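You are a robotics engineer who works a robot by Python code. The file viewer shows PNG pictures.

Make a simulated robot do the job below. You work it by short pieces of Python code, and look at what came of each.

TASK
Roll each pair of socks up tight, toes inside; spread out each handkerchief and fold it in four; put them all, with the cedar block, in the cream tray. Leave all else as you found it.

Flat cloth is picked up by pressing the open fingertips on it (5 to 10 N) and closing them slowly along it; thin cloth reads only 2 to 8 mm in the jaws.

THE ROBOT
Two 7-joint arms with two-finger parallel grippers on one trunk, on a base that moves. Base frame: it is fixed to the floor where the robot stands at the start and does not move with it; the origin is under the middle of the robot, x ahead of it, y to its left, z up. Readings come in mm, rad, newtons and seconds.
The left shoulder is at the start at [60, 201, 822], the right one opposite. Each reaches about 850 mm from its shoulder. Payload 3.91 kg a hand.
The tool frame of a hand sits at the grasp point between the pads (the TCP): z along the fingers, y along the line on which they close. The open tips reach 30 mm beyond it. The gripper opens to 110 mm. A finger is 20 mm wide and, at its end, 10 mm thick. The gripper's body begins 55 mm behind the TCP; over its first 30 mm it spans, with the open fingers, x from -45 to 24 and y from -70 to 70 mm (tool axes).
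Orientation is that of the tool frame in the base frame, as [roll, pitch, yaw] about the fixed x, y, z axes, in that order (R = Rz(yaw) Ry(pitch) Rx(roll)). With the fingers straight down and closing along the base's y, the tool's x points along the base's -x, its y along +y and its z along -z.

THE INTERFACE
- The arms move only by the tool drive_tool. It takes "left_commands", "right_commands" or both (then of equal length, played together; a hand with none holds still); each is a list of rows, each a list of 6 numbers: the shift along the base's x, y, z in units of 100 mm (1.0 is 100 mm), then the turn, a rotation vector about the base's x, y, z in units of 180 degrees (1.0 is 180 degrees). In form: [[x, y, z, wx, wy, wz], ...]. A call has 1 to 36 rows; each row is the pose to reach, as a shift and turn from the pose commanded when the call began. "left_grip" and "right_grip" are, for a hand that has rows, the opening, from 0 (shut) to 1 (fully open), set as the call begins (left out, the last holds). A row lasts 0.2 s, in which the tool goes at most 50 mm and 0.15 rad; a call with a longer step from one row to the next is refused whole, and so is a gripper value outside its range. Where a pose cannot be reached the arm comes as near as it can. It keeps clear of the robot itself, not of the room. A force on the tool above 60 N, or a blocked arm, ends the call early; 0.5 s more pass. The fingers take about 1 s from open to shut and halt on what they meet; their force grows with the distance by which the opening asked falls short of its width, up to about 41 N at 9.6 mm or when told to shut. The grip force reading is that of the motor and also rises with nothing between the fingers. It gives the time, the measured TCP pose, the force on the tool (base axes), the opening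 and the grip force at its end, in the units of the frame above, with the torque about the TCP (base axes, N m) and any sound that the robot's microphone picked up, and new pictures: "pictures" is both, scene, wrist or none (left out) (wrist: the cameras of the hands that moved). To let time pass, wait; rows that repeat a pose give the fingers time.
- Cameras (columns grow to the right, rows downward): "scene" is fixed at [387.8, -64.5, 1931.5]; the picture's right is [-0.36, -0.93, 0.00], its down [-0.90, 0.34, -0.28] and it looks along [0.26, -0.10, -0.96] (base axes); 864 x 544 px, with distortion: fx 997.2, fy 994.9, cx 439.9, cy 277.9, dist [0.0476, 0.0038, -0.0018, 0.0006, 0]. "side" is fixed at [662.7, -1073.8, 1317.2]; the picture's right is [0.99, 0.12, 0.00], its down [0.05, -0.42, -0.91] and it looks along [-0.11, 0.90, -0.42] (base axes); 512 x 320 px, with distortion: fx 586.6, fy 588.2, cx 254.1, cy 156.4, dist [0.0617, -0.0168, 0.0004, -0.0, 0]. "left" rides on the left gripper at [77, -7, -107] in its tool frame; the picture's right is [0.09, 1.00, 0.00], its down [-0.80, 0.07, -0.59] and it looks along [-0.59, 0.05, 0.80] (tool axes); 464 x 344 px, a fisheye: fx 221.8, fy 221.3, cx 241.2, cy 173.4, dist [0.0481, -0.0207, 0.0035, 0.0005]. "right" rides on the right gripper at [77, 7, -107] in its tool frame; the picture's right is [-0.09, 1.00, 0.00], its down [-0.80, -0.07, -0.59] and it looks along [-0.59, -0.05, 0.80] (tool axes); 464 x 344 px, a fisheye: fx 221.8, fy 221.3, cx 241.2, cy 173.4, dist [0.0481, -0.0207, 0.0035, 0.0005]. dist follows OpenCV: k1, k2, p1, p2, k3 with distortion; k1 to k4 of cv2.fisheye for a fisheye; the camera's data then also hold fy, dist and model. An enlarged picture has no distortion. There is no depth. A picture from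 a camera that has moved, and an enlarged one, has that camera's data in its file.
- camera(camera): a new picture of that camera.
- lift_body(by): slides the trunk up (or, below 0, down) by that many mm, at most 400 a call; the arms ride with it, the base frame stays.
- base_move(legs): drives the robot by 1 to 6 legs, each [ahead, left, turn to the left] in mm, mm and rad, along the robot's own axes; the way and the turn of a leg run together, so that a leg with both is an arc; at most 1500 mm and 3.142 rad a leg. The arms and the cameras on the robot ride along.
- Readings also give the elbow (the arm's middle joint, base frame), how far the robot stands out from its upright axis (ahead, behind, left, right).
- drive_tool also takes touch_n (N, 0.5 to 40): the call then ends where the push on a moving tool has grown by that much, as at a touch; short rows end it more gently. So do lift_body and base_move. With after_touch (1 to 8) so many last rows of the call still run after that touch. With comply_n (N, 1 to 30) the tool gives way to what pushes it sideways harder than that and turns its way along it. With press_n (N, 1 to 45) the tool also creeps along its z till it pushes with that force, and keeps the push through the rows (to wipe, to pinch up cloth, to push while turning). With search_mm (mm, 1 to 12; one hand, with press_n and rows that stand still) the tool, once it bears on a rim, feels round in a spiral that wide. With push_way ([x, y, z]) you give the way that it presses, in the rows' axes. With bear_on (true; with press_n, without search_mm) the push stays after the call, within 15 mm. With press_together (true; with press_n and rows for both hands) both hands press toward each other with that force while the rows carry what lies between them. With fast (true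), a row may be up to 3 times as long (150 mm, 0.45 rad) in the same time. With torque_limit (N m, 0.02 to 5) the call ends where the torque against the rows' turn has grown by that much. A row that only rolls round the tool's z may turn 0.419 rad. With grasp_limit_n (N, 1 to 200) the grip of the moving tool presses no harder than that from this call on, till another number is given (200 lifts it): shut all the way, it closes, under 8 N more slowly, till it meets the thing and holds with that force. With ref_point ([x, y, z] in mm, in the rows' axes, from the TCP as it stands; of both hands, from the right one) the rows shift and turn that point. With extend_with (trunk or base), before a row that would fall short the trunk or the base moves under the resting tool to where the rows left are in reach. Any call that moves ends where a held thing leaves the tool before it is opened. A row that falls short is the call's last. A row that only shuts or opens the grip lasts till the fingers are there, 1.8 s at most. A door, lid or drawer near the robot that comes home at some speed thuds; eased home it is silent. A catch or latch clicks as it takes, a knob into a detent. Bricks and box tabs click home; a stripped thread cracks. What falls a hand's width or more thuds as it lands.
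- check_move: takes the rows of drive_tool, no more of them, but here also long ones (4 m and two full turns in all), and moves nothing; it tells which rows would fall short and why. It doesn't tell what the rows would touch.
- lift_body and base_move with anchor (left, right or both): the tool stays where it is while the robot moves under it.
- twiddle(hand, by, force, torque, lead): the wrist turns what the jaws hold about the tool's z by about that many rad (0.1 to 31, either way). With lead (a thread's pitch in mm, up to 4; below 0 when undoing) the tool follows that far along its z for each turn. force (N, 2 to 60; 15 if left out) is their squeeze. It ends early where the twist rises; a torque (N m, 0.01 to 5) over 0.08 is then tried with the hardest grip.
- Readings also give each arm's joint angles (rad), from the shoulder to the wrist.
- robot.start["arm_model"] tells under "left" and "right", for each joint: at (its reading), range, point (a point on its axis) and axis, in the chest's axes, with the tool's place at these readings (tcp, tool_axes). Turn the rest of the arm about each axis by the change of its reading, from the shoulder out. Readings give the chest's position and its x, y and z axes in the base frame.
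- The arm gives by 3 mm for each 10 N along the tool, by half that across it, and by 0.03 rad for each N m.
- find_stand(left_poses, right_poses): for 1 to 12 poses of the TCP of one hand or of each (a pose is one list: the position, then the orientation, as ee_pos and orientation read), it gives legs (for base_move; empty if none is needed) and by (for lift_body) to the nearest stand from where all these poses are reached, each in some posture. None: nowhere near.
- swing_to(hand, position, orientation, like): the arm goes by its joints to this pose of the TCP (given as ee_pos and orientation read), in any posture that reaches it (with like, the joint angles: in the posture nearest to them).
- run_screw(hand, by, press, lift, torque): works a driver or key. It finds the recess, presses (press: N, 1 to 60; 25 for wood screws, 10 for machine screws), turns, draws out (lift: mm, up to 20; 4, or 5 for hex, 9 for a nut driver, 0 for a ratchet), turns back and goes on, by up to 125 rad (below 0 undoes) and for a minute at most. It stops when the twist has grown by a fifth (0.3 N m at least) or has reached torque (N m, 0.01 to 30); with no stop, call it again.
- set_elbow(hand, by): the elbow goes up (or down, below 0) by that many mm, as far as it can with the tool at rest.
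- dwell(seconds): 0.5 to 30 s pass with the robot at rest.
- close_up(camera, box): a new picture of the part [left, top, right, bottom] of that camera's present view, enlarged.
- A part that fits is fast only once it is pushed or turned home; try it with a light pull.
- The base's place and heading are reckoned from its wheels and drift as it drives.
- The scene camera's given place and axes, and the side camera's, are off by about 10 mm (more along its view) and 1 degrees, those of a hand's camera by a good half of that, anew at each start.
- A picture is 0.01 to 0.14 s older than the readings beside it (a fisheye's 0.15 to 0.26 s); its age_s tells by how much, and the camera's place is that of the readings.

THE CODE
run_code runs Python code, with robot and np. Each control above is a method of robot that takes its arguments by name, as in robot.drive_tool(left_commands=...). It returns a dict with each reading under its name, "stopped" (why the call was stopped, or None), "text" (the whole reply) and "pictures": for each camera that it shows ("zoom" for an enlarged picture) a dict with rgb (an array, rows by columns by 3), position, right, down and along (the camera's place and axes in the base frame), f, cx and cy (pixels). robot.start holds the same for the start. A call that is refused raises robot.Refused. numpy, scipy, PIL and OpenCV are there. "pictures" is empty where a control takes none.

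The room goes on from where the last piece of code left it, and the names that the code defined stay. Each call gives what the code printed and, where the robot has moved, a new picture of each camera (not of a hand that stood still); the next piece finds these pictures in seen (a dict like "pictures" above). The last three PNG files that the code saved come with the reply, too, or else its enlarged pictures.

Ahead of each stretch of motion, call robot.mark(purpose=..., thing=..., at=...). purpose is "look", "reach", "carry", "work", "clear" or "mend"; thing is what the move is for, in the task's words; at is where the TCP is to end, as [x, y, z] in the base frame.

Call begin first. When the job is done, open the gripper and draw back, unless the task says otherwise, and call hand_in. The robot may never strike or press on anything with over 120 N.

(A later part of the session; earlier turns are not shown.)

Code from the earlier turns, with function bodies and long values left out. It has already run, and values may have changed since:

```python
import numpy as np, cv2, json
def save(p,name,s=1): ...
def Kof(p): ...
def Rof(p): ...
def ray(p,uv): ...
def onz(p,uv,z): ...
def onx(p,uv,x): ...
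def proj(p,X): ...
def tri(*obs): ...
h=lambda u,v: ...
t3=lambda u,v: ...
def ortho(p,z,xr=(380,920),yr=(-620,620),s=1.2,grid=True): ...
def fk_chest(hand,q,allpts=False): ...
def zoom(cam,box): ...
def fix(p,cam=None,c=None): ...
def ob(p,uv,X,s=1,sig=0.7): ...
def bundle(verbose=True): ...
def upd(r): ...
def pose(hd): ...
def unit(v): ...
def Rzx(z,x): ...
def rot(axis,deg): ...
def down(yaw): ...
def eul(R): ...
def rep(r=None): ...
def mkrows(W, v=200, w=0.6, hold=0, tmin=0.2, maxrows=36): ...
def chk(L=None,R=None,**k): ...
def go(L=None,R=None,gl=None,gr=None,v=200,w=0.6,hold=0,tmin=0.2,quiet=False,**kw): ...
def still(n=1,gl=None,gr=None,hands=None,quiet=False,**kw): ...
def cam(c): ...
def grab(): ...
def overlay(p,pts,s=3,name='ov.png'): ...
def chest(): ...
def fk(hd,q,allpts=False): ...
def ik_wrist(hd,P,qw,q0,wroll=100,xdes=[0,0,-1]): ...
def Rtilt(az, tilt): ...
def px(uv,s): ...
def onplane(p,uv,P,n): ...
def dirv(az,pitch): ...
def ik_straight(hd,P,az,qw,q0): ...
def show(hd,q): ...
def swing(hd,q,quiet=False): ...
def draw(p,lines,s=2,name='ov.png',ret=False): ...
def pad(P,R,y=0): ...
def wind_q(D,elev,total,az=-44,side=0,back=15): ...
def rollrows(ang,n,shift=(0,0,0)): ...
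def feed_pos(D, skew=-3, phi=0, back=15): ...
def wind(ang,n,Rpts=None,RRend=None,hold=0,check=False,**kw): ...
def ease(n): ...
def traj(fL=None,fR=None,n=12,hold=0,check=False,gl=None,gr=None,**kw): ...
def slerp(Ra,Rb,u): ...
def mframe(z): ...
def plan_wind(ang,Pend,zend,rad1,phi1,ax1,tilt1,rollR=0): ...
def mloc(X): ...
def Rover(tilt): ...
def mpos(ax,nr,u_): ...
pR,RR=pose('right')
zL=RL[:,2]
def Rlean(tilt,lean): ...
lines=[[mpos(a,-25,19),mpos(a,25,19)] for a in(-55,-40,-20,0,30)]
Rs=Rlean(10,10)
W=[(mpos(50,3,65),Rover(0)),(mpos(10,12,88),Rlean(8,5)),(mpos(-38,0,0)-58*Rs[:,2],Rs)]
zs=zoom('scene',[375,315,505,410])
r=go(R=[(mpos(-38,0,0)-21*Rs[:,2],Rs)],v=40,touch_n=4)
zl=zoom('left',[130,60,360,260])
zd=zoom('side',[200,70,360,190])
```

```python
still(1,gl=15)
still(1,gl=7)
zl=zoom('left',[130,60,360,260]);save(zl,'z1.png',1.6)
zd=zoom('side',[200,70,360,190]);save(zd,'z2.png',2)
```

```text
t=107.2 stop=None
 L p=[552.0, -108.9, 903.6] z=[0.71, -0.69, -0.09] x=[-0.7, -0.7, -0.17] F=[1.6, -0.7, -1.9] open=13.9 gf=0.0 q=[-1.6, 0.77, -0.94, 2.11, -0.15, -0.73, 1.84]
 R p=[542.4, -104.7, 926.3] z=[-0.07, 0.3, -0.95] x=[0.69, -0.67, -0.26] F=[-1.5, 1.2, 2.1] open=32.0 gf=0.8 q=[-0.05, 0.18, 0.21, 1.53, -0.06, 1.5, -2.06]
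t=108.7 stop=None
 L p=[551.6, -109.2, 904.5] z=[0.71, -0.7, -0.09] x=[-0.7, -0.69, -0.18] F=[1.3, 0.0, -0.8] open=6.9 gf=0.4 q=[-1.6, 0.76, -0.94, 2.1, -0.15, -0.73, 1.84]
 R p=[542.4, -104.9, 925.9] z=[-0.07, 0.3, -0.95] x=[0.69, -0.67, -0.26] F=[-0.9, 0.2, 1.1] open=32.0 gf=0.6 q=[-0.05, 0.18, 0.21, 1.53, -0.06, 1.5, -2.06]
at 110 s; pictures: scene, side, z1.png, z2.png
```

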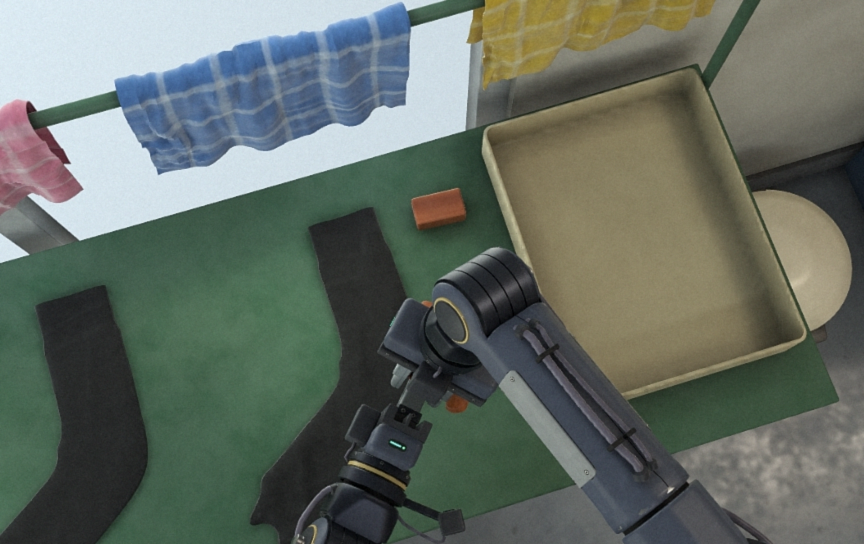

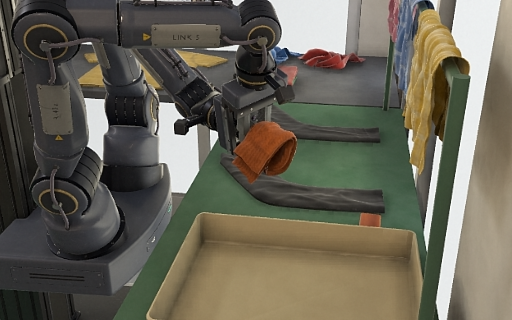

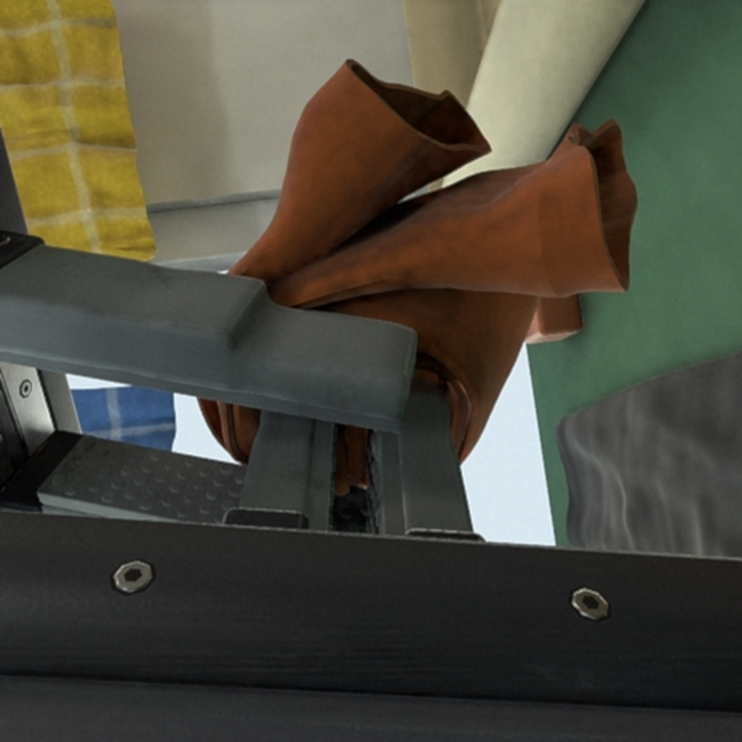

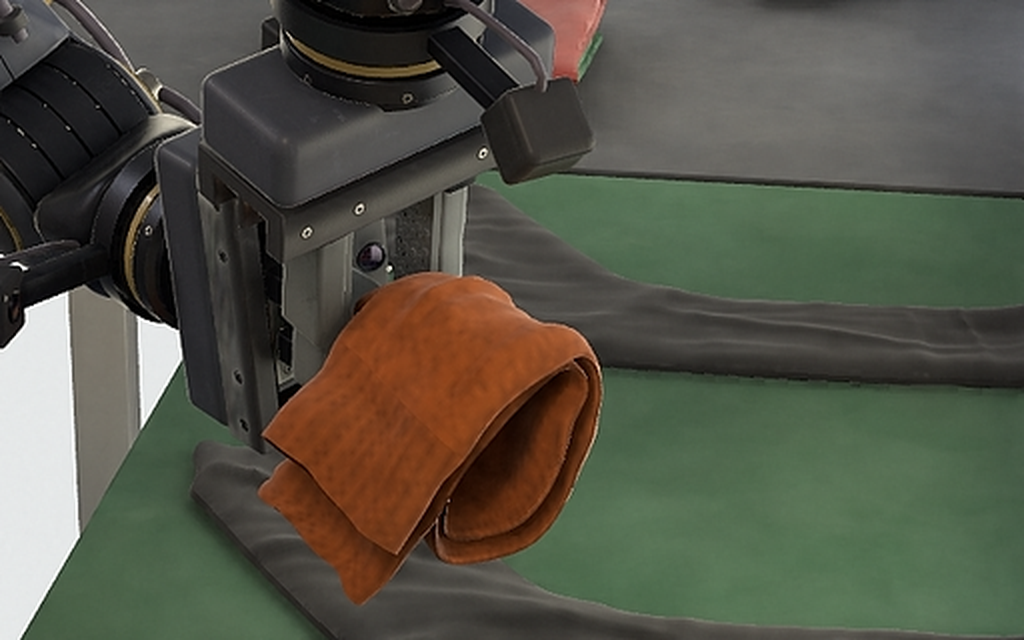

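```python
pL,RL=pose('left');pR,RR=pose('right');zL=RL[:,2];up,near=mframe(zL)
still(1,gl=2,quiet=True,grasp_limit_n=200)
Rg_=Rlean(0,10)
robot.mark(purpose='reach',thing='orange sock roll',at=mpos(48,3,-8).tolist())
go(R=[(pR-45*RR[:,2]-2*zL,RR)],v=110,quiet=True)
go(R=[(mpos(25,6,80),Rlean(4,10)),(mpos(48,4,-8)-80*Rg_[:,2],Rg_)],v=110,gr=108)
zl=zoom('left',[130,60,360,260]);save(zl,'z1.png',1.2)
zd=zoom('side',[200,80,360,200]);save(zd,'z2.png',2)
zr=zoom('right',[110,0,370,220]);save(zr,'z3.png',1.6)
```

```text
t=113.2 stop=None
 L p=[551.1, -108.8, 904.5] z=[0.71, -0.7, -0.08] x=[-0.7, -0.69, -0.18] F=[0.5, 0.6, -0.1] open=4.0 gf=40.8 q=[-1.6, 0.77, -0.94, 2.11, -0.15, -0.74, 1.83]
 R p=[597.5, -159.3, 969.5] z=[-0.19, 0.18, -0.97] x=[0.69, -0.67, -0.26] F=[0.2, 0.4, 0.4] open=108.2 gf=0.1 q=[-0.05, 0.42, 0.18, 1.05, -0.2, 1.9, -2.15]
at 113 s; pictures: scene, right, left, side, z1.png, z2.png, z3.png
```

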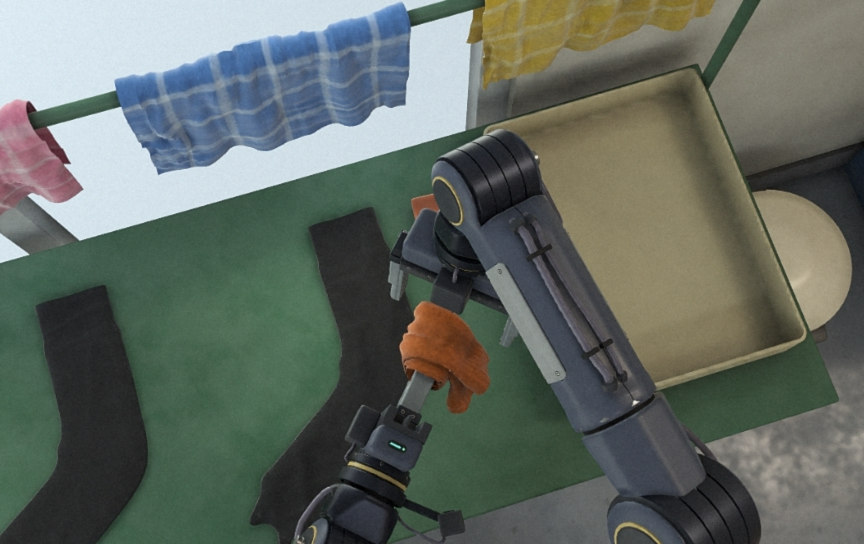

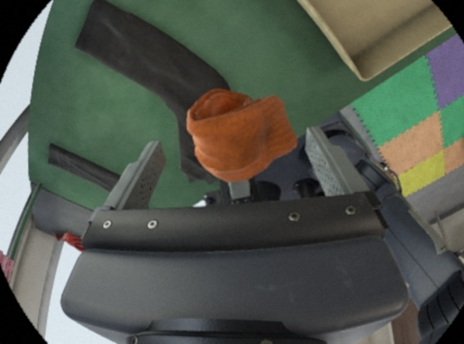

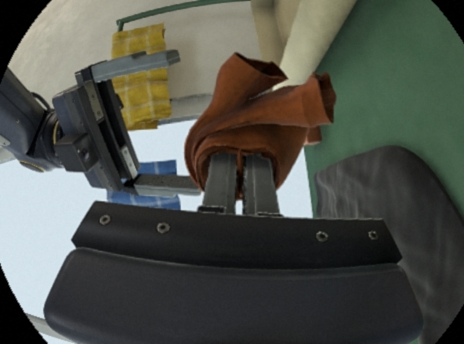

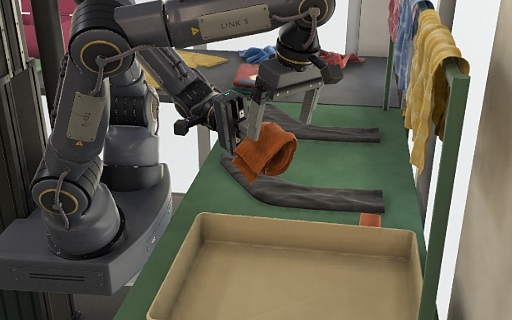

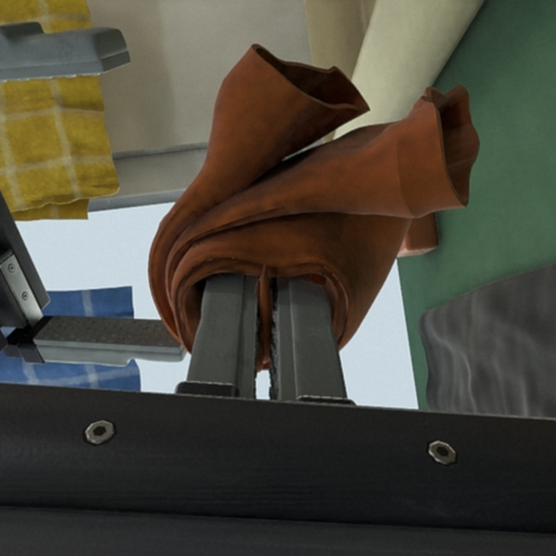

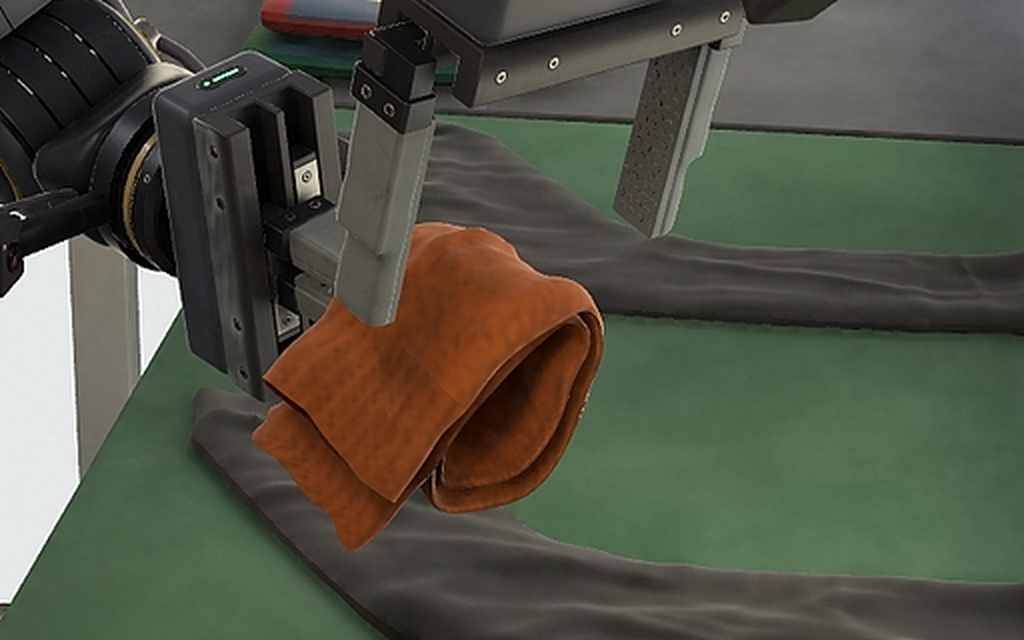

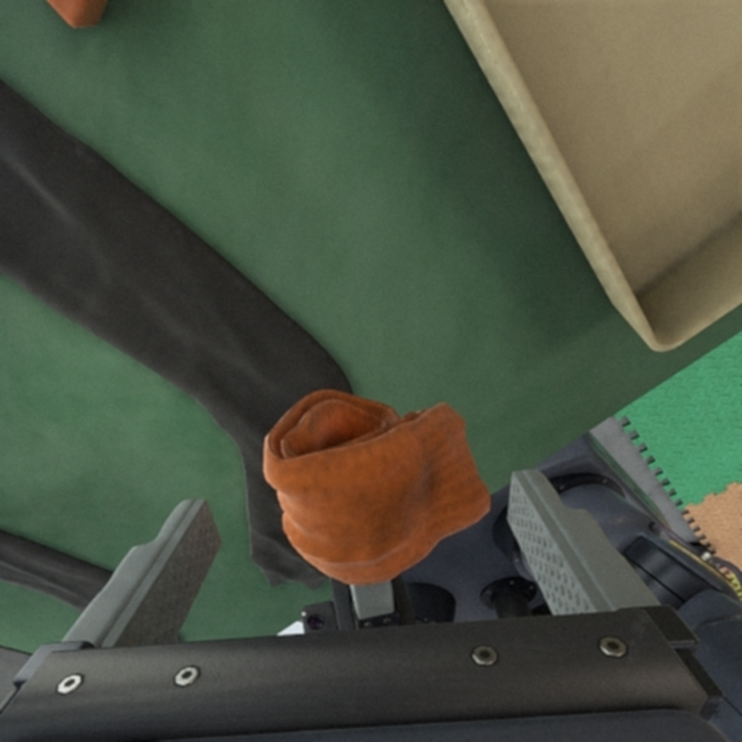

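```python
Rg_=Rlean(0,14)
W=[(mpos(46,9,-8)-40*Rg_[:,2],Rlean(0,11)),(mpos(46,4,-10),Rg_)]
r=chk(R=W,v=80)
go(R=W,v=80)
go(R=[(mpos(46,1,-10),Rg_)],gr=24,v=10,hold=2)
zl=zoom('left',[130,60,360,260]);save(zl,'z1.png',1.2)
zd=zoom('side',[200,80,360,200]);save(zd,'z2.png',2)
zr=zoom('right',[130,60,340,230]);save(zr,'z3.png',1.2)
```

```text
7 rows: every row is in reach
t=114.9 stop=None
 L p=[551.2, -108.8, 904.4] z=[0.71, -0.7, -0.08] x=[-0.7, -0.69, -0.18] F=[0.4, 0.5, -0.1] open=4.0 gf=41.2 q=[-1.6, 0.77, -0.94, 2.11, -0.15, -0.74, 1.83]
 R p=[580.9, -143.4, 890.6] z=[-0.23, 0.23, -0.95] x=[0.68, -0.66, -0.32] F=[0.1, 0.2, 0.7] open=108.2 gf=0.0 q=[0.01, 0.39, 0.18, 1.35, -0.14, 1.66, -2.16]
t=116.8 stop=None
 L p=[550.8, -108.6, 904.6] z=[0.71, -0.7, -0.08] x=[-0.7, -0.69, -0.18] F=[-1.1, 1.1, 0.3] open=4.0 gf=40.5 q=[-1.6, 0.77, -0.94, 2.11, -0.15, -0.74, 1.83]
 R p=[582.9, -141.5, 890.3] z=[-0.23, 0.23, -0.95] x=[0.68, -0.66, -0.33] F=[1.7, -0.6, 0.4] open=24.4 gf=2.9 q=[0.01, 0.4, 0.18, 1.34, -0.14, 1.66, -2.15]
at 118 s; pictures: scene, right, side, z1.png, z2.png, z3.png
```

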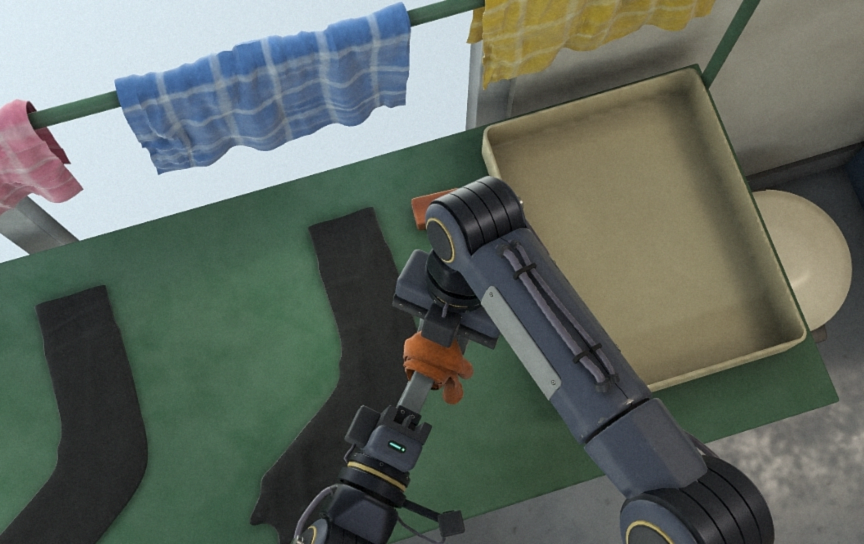

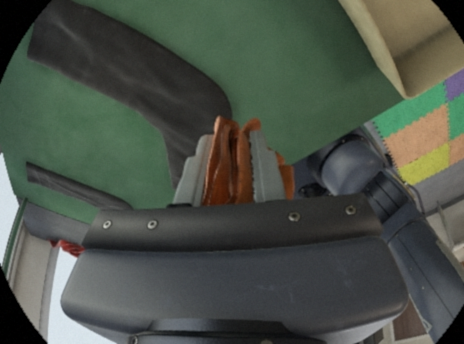

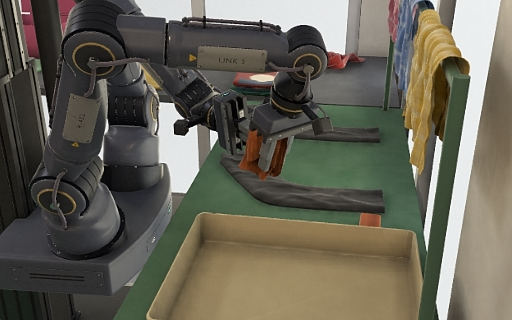

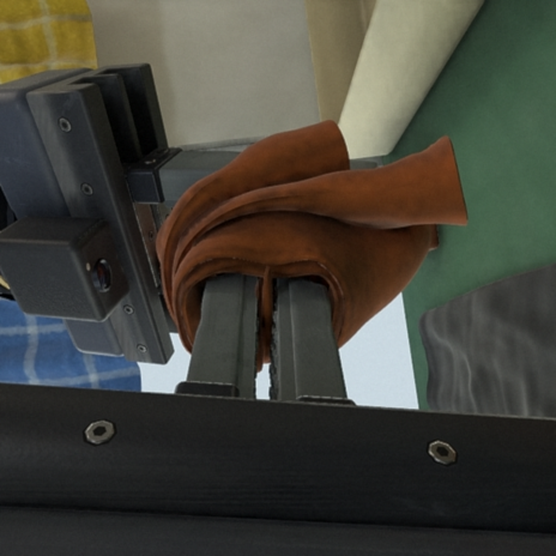

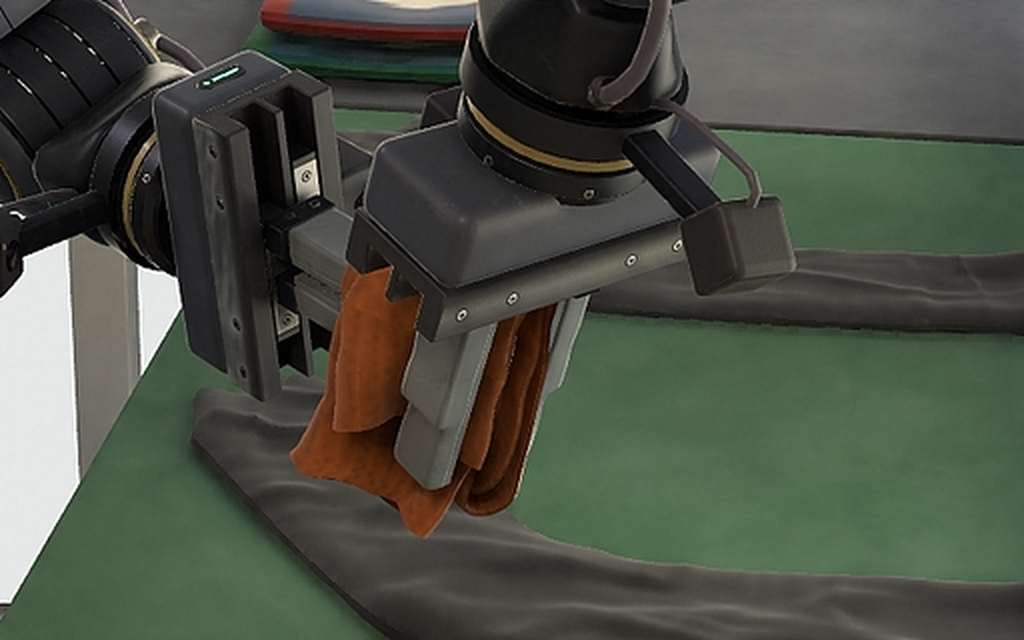

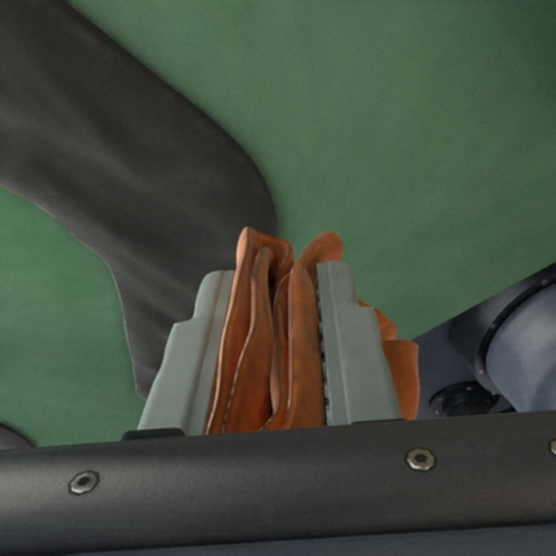

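```python
pL,RL=pose('left');pR,RR=pose('right')
robot.mark(purpose='clear',thing='orange sock roll',at=(pL-60*zL).tolist())
still(1,gl=8,gr=19,quiet=True)
go(L=[(pL-14*zL,RL)],v=20)
zl=zoom('left',[130,60,360,260]);save(zl,'z1.png',1.2)
zr=zoom('right',[130,60,340,230]);save(zr,'z3.png',1.2)
```

```text
t=119.7 stop=stopped in row 4 (right hand): the held thing left the tool; the commanded pose is now the measured one
 L p=[540.2, -98.0, 905.6] z=[0.72, -0.69, -0.08] x=[-0.7, -0.7, -0.17] F=[1.3, 0.1, -0.2] open=7.9 gf=0.4 q=[-1.63, 0.73, -0.96, 2.16, -0.14, -0.75, 1.81]
 R p=[582.8, -140.9, 890.6] z=[-0.24, 0.23, -0.94] x=[0.68, -0.66, -0.33] F=[-0.6, 0.7, 0.3] open=16.2 gf=1.6 q=[0.01, 0.4, 0.18, 1.33, -0.14, 1.67, -2.15]
!! stopped in row 4 (right hand): the held thing left the tool; the commanded pose is now the measured one
at 120 s; pictures: scene, right, left, side, z1.png, z3.png
```

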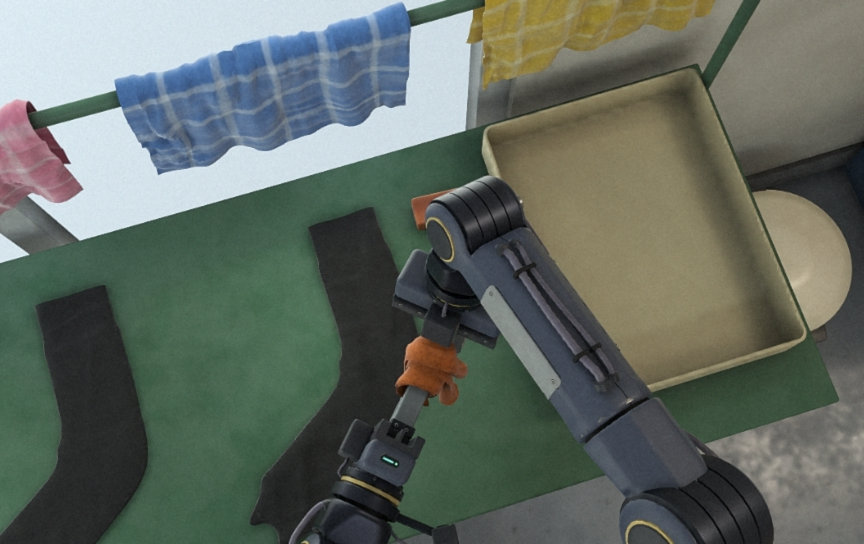

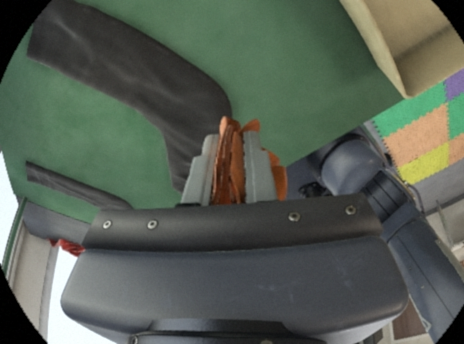

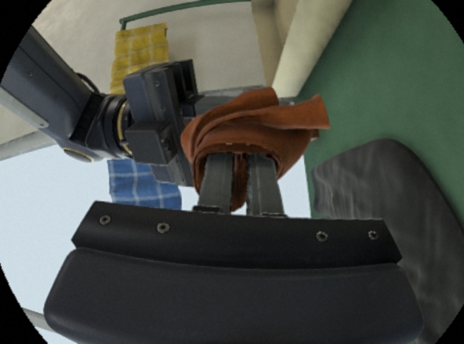

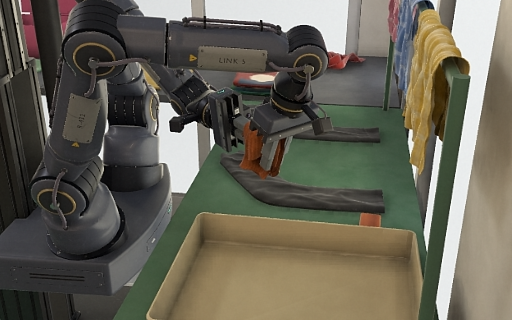

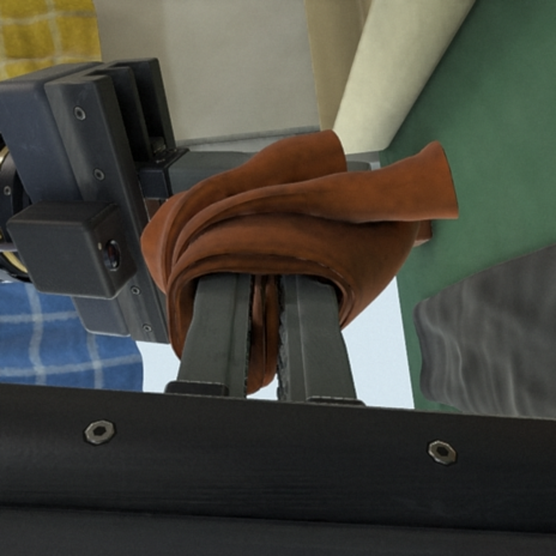

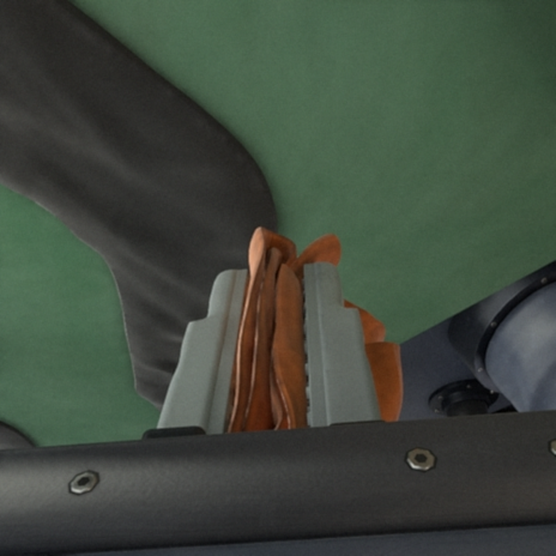

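```python
pL,RL=pose('left');pR,RR=pose('right')
robot.mark(purpose='mend',thing='orange sock roll',at=(pL+14*zL).tolist())
still(1,gl=3,gr=24,quiet=True)
go(L=[(pL+14*zL,RL)],v=25,quiet=True)
still(2,gr=6)
zl=zoom('left',[130,60,360,260]);save(zl,'z1.png',1.2)
zr=zoom('right',[130,60,340,230]);save(zr,'z3.png',1.2)
zs=zoom('scene',[370,320,500,430]);save(zs,'z2.png',1)
```

```text
t=127.3 stop=None
 L p=[550.1, -106.4, 904.9] z=[0.72, -0.69, -0.09] x=[-0.69, -0.7, -0.17] F=[0.1, 4.2, 0.4] open=5.0 gf=6.9 q=[-1.6, 0.75, -0.93, 2.12, -0.14, -0.73, 1.82]
 R p=[582.8, -142.0, 890.8] z=[-0.24, 0.23, -0.94] x=[0.68, -0.66, -0.33] F=[0.9, -3.0, 0.3] open=10.9 gf=23.3 q=[0.01, 0.4, 0.18, 1.33, -0.14, 1.67, -2.15]
at 128 s; pictures: scene, right, left, side, z1.png, z3.png, z2.png
```

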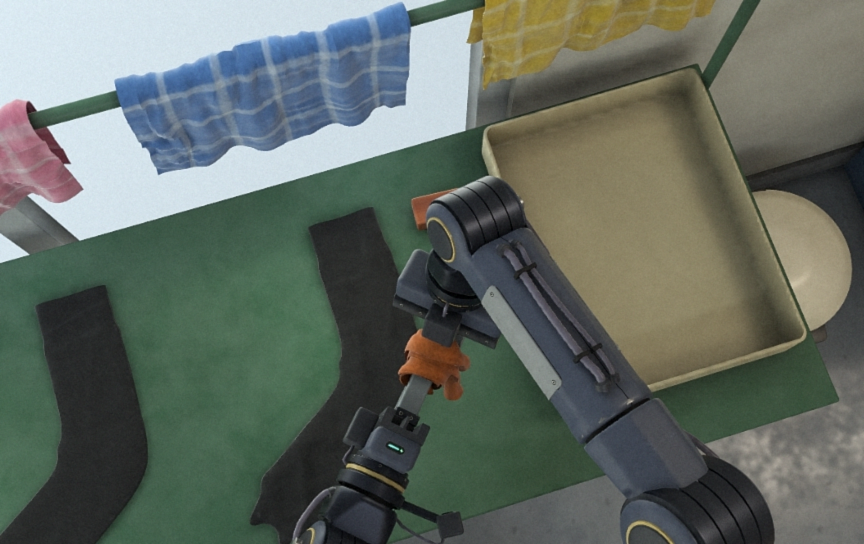

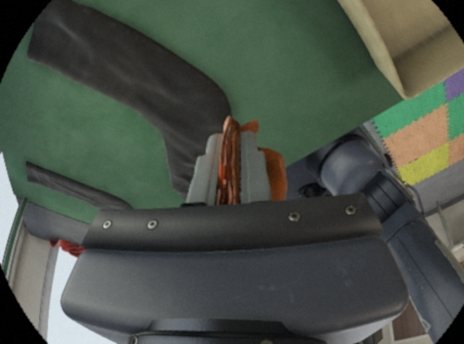

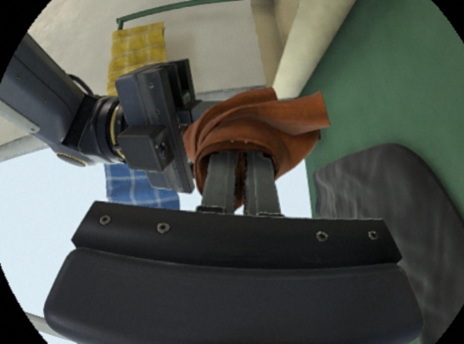

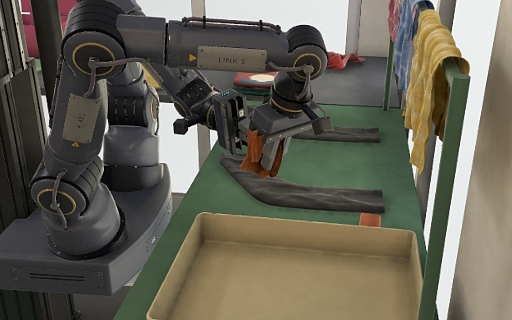

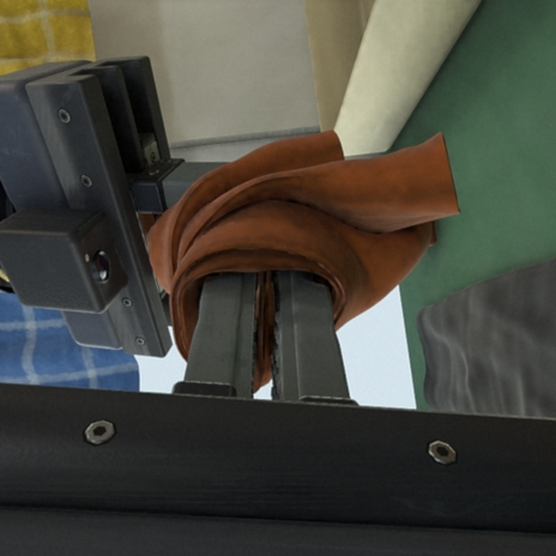

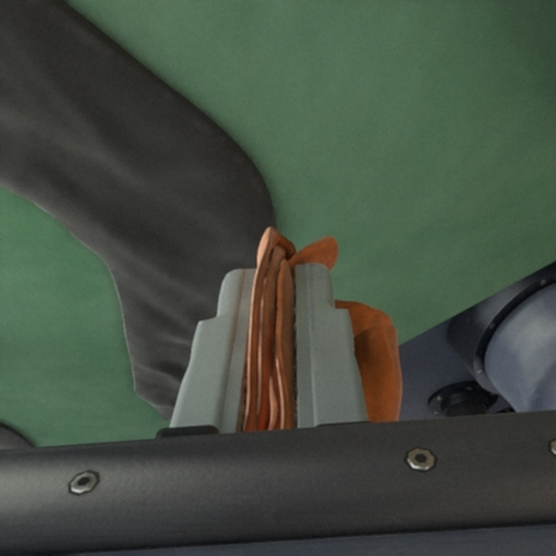

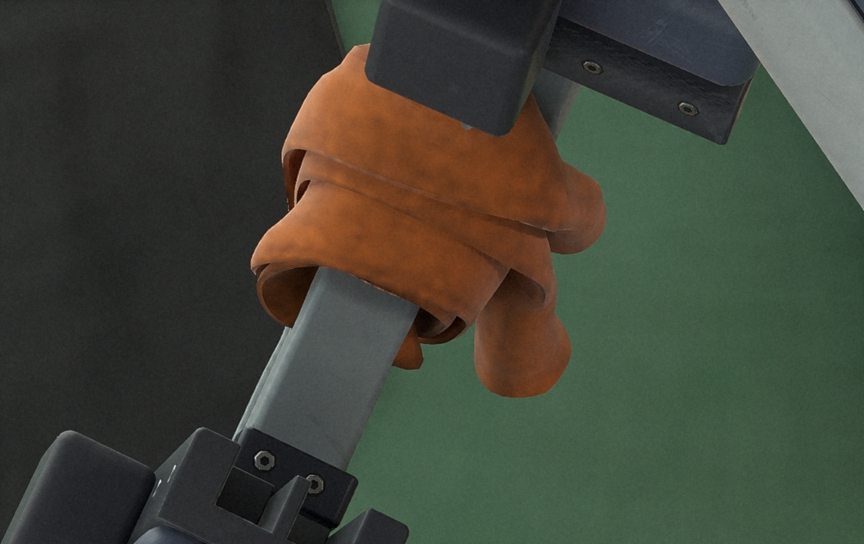

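```python
pL,RL=pose('left')
robot.mark(purpose='clear',thing='orange sock roll',at=(pL-60*zL).tolist())
still(1,gl=15,quiet=True)
go(L=[(pL-22*zL-2*up,RL@rot([0,0,1],16))],gl=10,v=18)
zl=zoom('left',[130,60,360,260]);save(zl,'z1.png',1.2)
zs=zoom('scene',[370,320,500,430]);save(zs,'z2.png',1)
```

```text
t=130.7 stop=None
 L p=[534.3, -92.6, 904.4] z=[0.71, -0.7, -0.09] x=[-0.66, -0.62, -0.43] F=[0.9, 0.3, 0.0] open=9.2 gf=0.1 q=[-1.67, 0.74, -1.0, 2.18, -0.16, -0.76, 1.58]
 R p=[582.8, -141.0, 890.5] z=[-0.23, 0.23, -0.94] x=[0.67, -0.66, -0.33] F=[0.0, 0.3, 0.7] open=10.2 gf=20.5 q=[0.01, 0.4, 0.18, 1.34, -0.14, 1.66, -2.15]
at 131 s; pictures: scene, left, side, z1.png, z2.png
```

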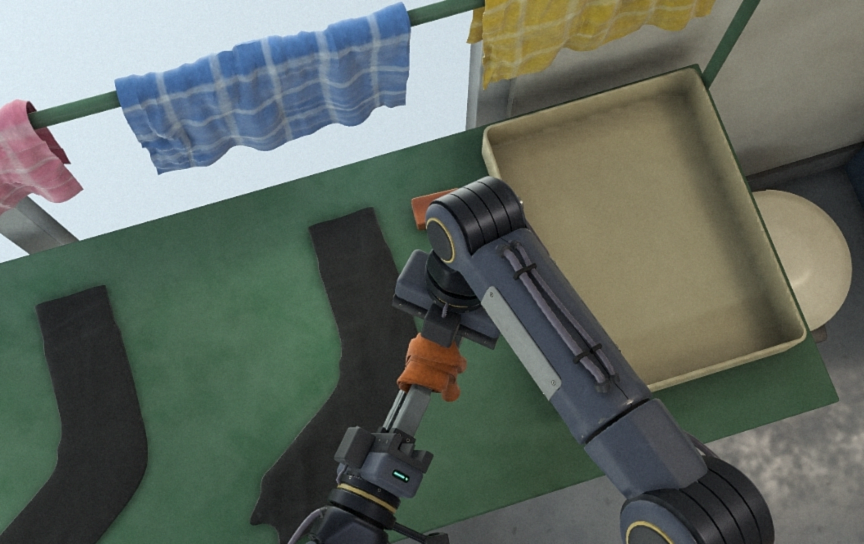

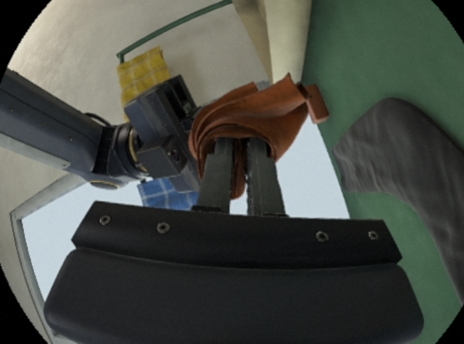

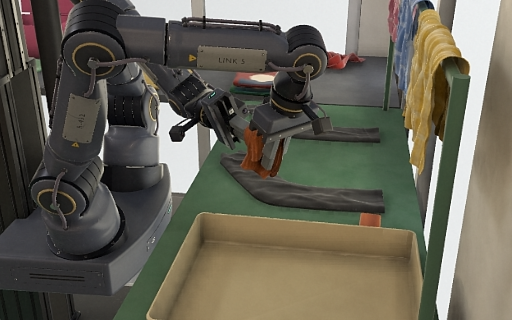

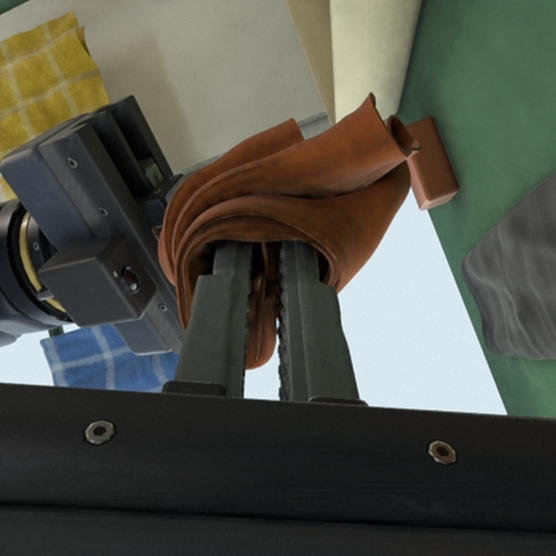

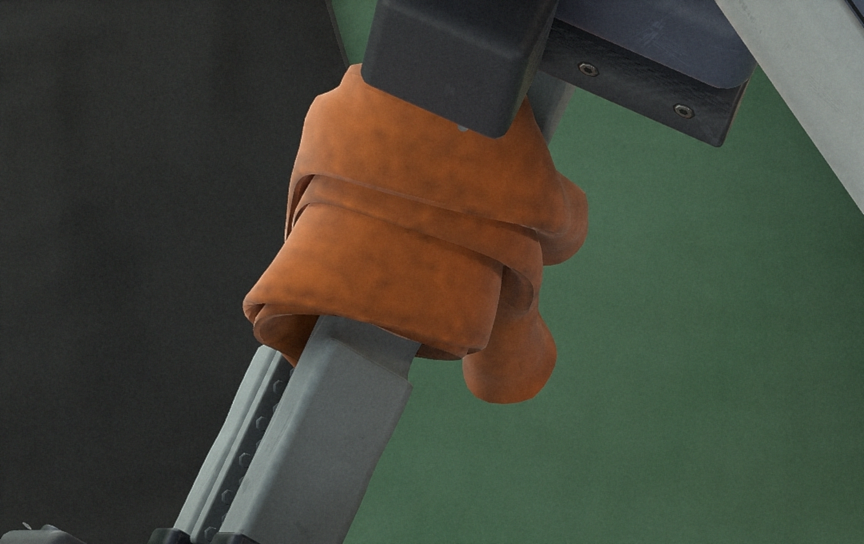

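```python
pL,RL=pose('left')
go(L=[(pL-45*zL-2*up,RL)],v=25)
zl=zoom('left',[150,30,330,200]);save(zl,'z1.png',1.6)
zs=zoom('scene',[370,320,500,430]);save(zs,'z2.png',1)
zd=zoom('side',[210,100,330,190]);save(zd,'z3.png',1.6)
```

```text
t=133.2 stop=None
 L p=[502.4, -60.6, 906.8] z=[0.71, -0.7, -0.09] x=[-0.66, -0.62, -0.43] F=[0.7, 0.5, 0.1] open=9.2 gf=0.1 q=[-1.79, 0.63, -1.09, 2.33, -0.15, -0.77, 1.52]
 R p=[582.7, -140.8, 890.8] z=[-0.23, 0.23, -0.94] x=[0.67, -0.66, -0.33] F=[0.3, 0.2, 0.4] open=10.2 gf=20.0 q=[0.01, 0.4, 0.18, 1.34, -0.14, 1.66, -2.15]
at 133 s; pictures: scene, left, side, z1.png, z2.png, z3.png
```

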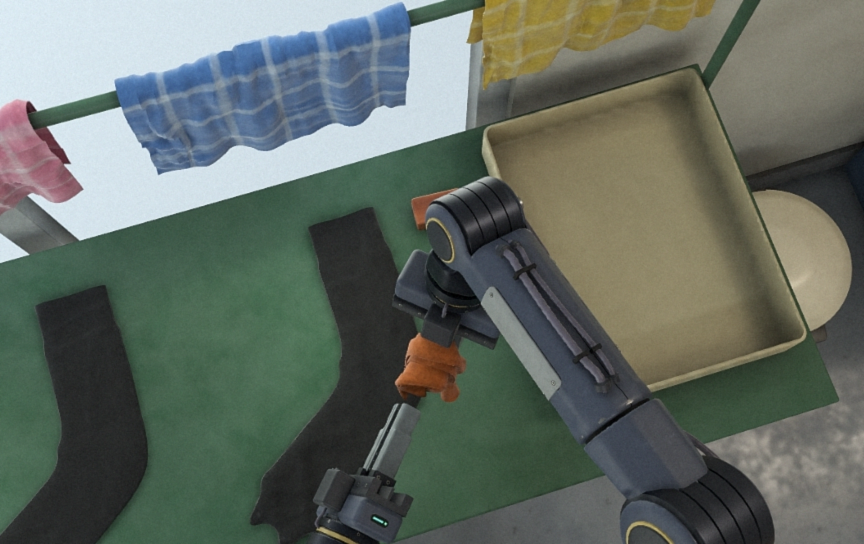

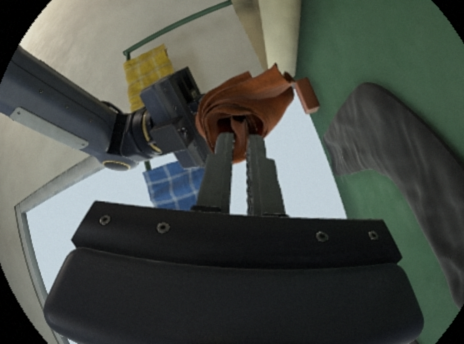

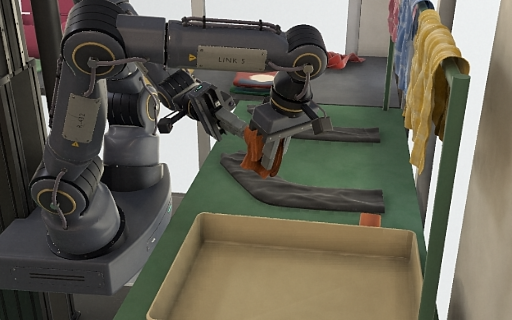

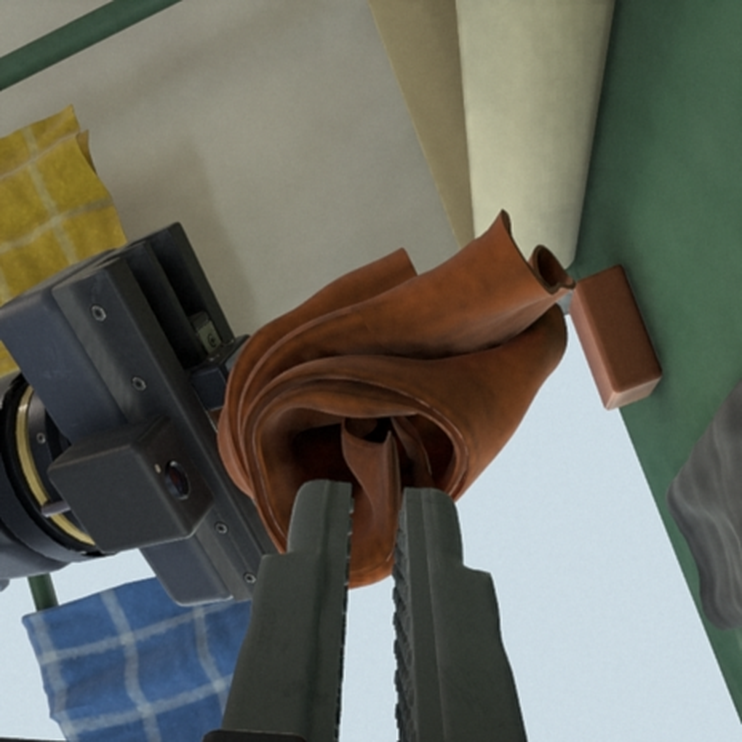

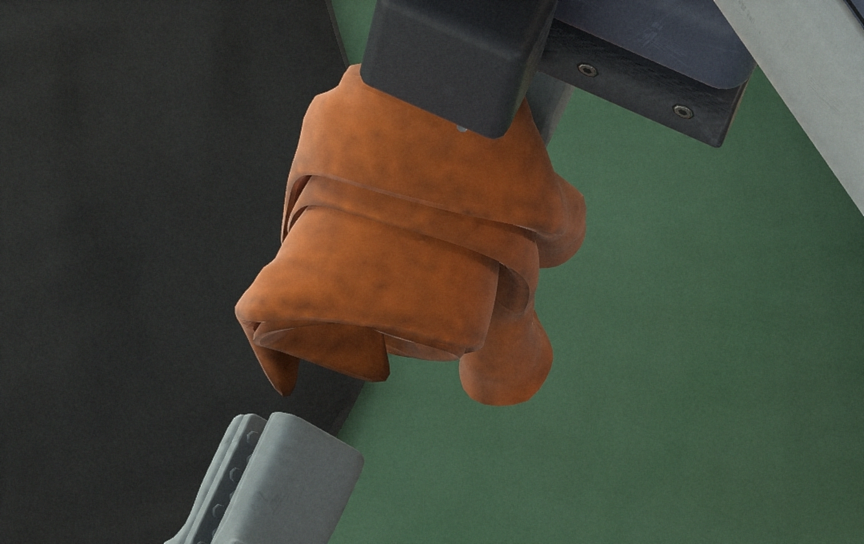

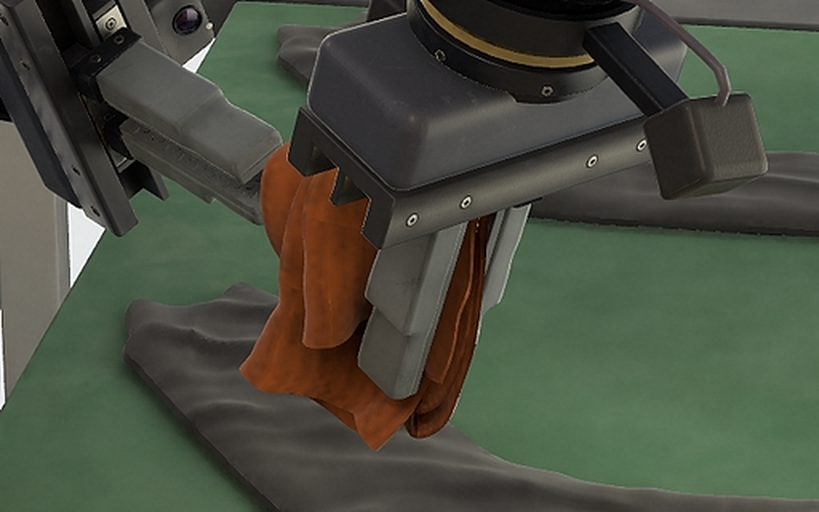

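```python
TU=dirv(-3.4,0);TV=dirv(86.6,0);TO=np.array([471.,-257.5,771.])   # tray: inner near-left floor corner, u along +x, v toward +y
def tray(u,v,h): return TO+u*TU-v*TV+np.array([0,0,h])
def Rplace(tilt,lean): return rot(TU,lean)@rot(TV,-tilt)@down(86.6)
Rp_=Rplace(20,-8);print(Rp_.round(2))
tipend=tray(42,72,17)
W=[(np.array([565,-230,905.]),Rplace(8,8)@rot([0,0,1],22)),(tray(68,80,110),Rplace(15,-5)),(tray(68,76,30)-30*Rp_[:,2],Rp_),(tipend-30*Rp_[:,2],Rp_)]
print([w[0].round(0) for w in W])
r=chk(R=W,v=[150,150,110,50])
if 'every' in r['text']:
    robot.mark(purpose='carry',thing='orange sock roll',at=W[-1][0].tolist())
    go(R=W,v=[150,150,110,50])
zr=zoom('right',[110,50,370,230]);save(zr,'z1.png',1.6)
zs=zoom('scene',[510,300,690,440]);save(zs,'z2.png',1)
```

```text
[[-0.06 -0.94  0.33]
 [-0.99  0.01 -0.15]
 [ 0.14 -0.34 -0.93]]
[array([ 565., -230.,  905.]), array([ 534., -341.,  881.]), array([ 524., -333.,  829.]), array([ 499., -327.,  816.])]
35 rows: every row is in reach
t=141.1 stop=None
 L p=[502.2, -60.9, 906.8] z=[0.71, -0.7, -0.09] x=[-0.66, -0.62, -0.43] F=[0.4, 0.3, -0.1] open=9.2 gf=0.0 q=[-1.79, 0.63, -1.09, 2.33, -0.15, -0.77, 1.52]
 R p=[498.6, -327.8, 815.3] z=[0.33, -0.15, -0.93] x=[-0.06, -0.99, 0.14] F=[0.8, 0.6, 1.2] open=9.9 gf=18.9 q=[0.15, -0.13, -0.15, 2.06, -0.53, 0.78, -1.61]
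at 141 s; pictures: scene, right, side, z1.png, z2.png
```

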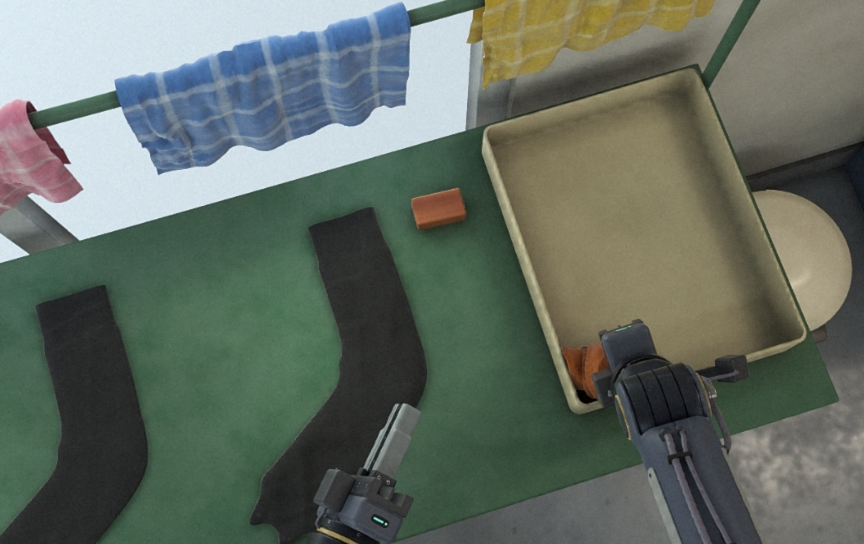

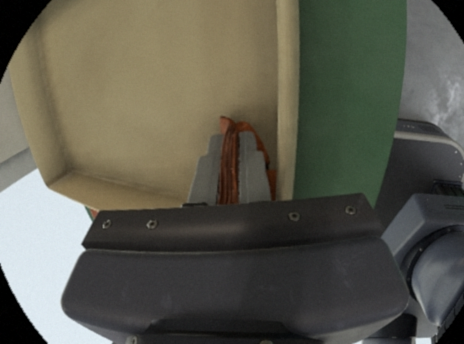

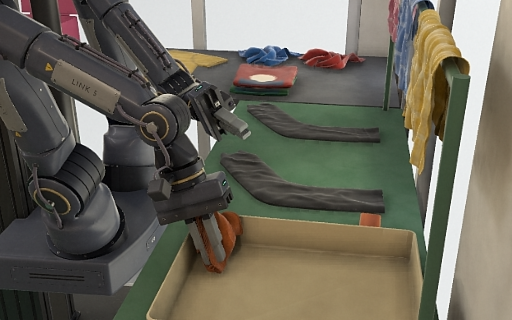

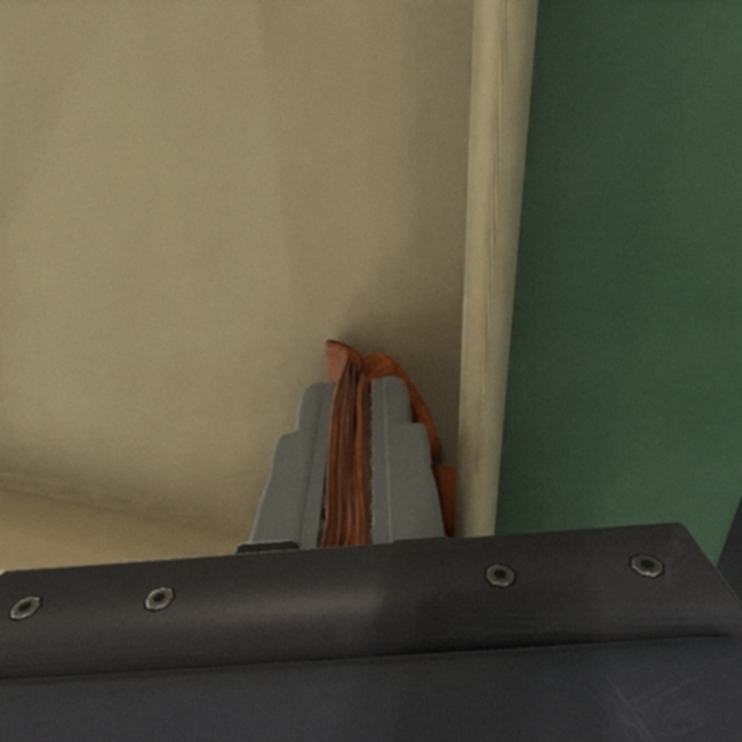

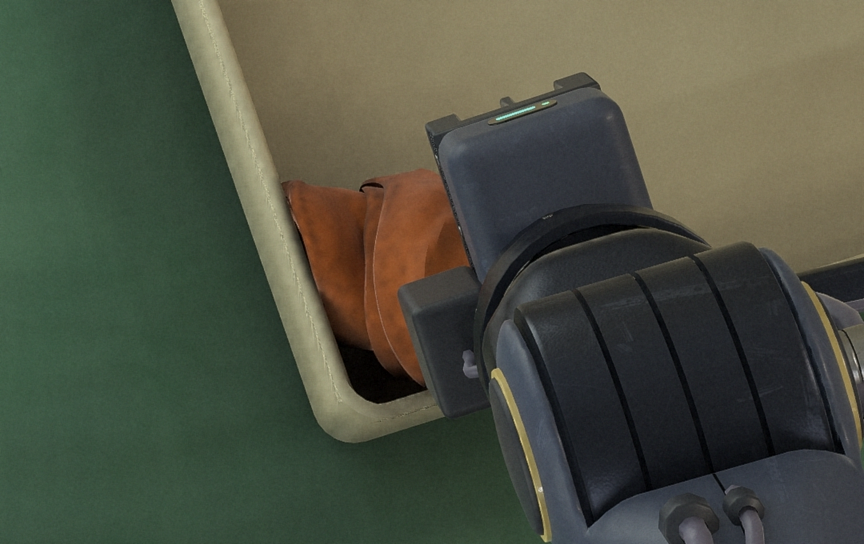

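```python
pR,RR=pose('right');yR=RR[:,1]
go(R=[(pR-11*yR-[0,0,4],RR)],gr=28,v=60,quiet=True)
go(R=[(pR-20*yR-[0,0,9]+4*TV,RR)],gr=46,v=60,quiet=True)
go(R=[(pR-20*yR-[0,0,12]+16*TV,RR)],v=30)
zr=zoom('right',[110,50,370,230]);save(zr,'z1.png',1.2)
zs=zoom('scene',[510,300,690,440]);save(zs,'z2.png',1)
zd=zoom('side',[160,195,280,285]);save(zd,'z3.png',1.6)
```

```text
t=144.6 stop=None
 L p=[501.4, -60.5, 907.0] z=[0.71, -0.7, -0.08] x=[-0.66, -0.62, -0.43] F=[0.5, 0.4, 0.0] open=9.2 gf=0.0 q=[-1.79, 0.63, -1.08, 2.33, -0.15, -0.78, 1.52]
 R p=[517.7, -313.5, 816.2] z=[0.33, -0.16, -0.93] x=[-0.05, -0.99, 0.15] F=[1.2, -4.6, 22.3] open=44.9 gf=0.2 q=[0.12, -0.08, -0.11, 2.03, -0.57, 0.78, -1.51]
at 145 s; pictures: scene, right, side, z1.png, z2.png, z3.png
```

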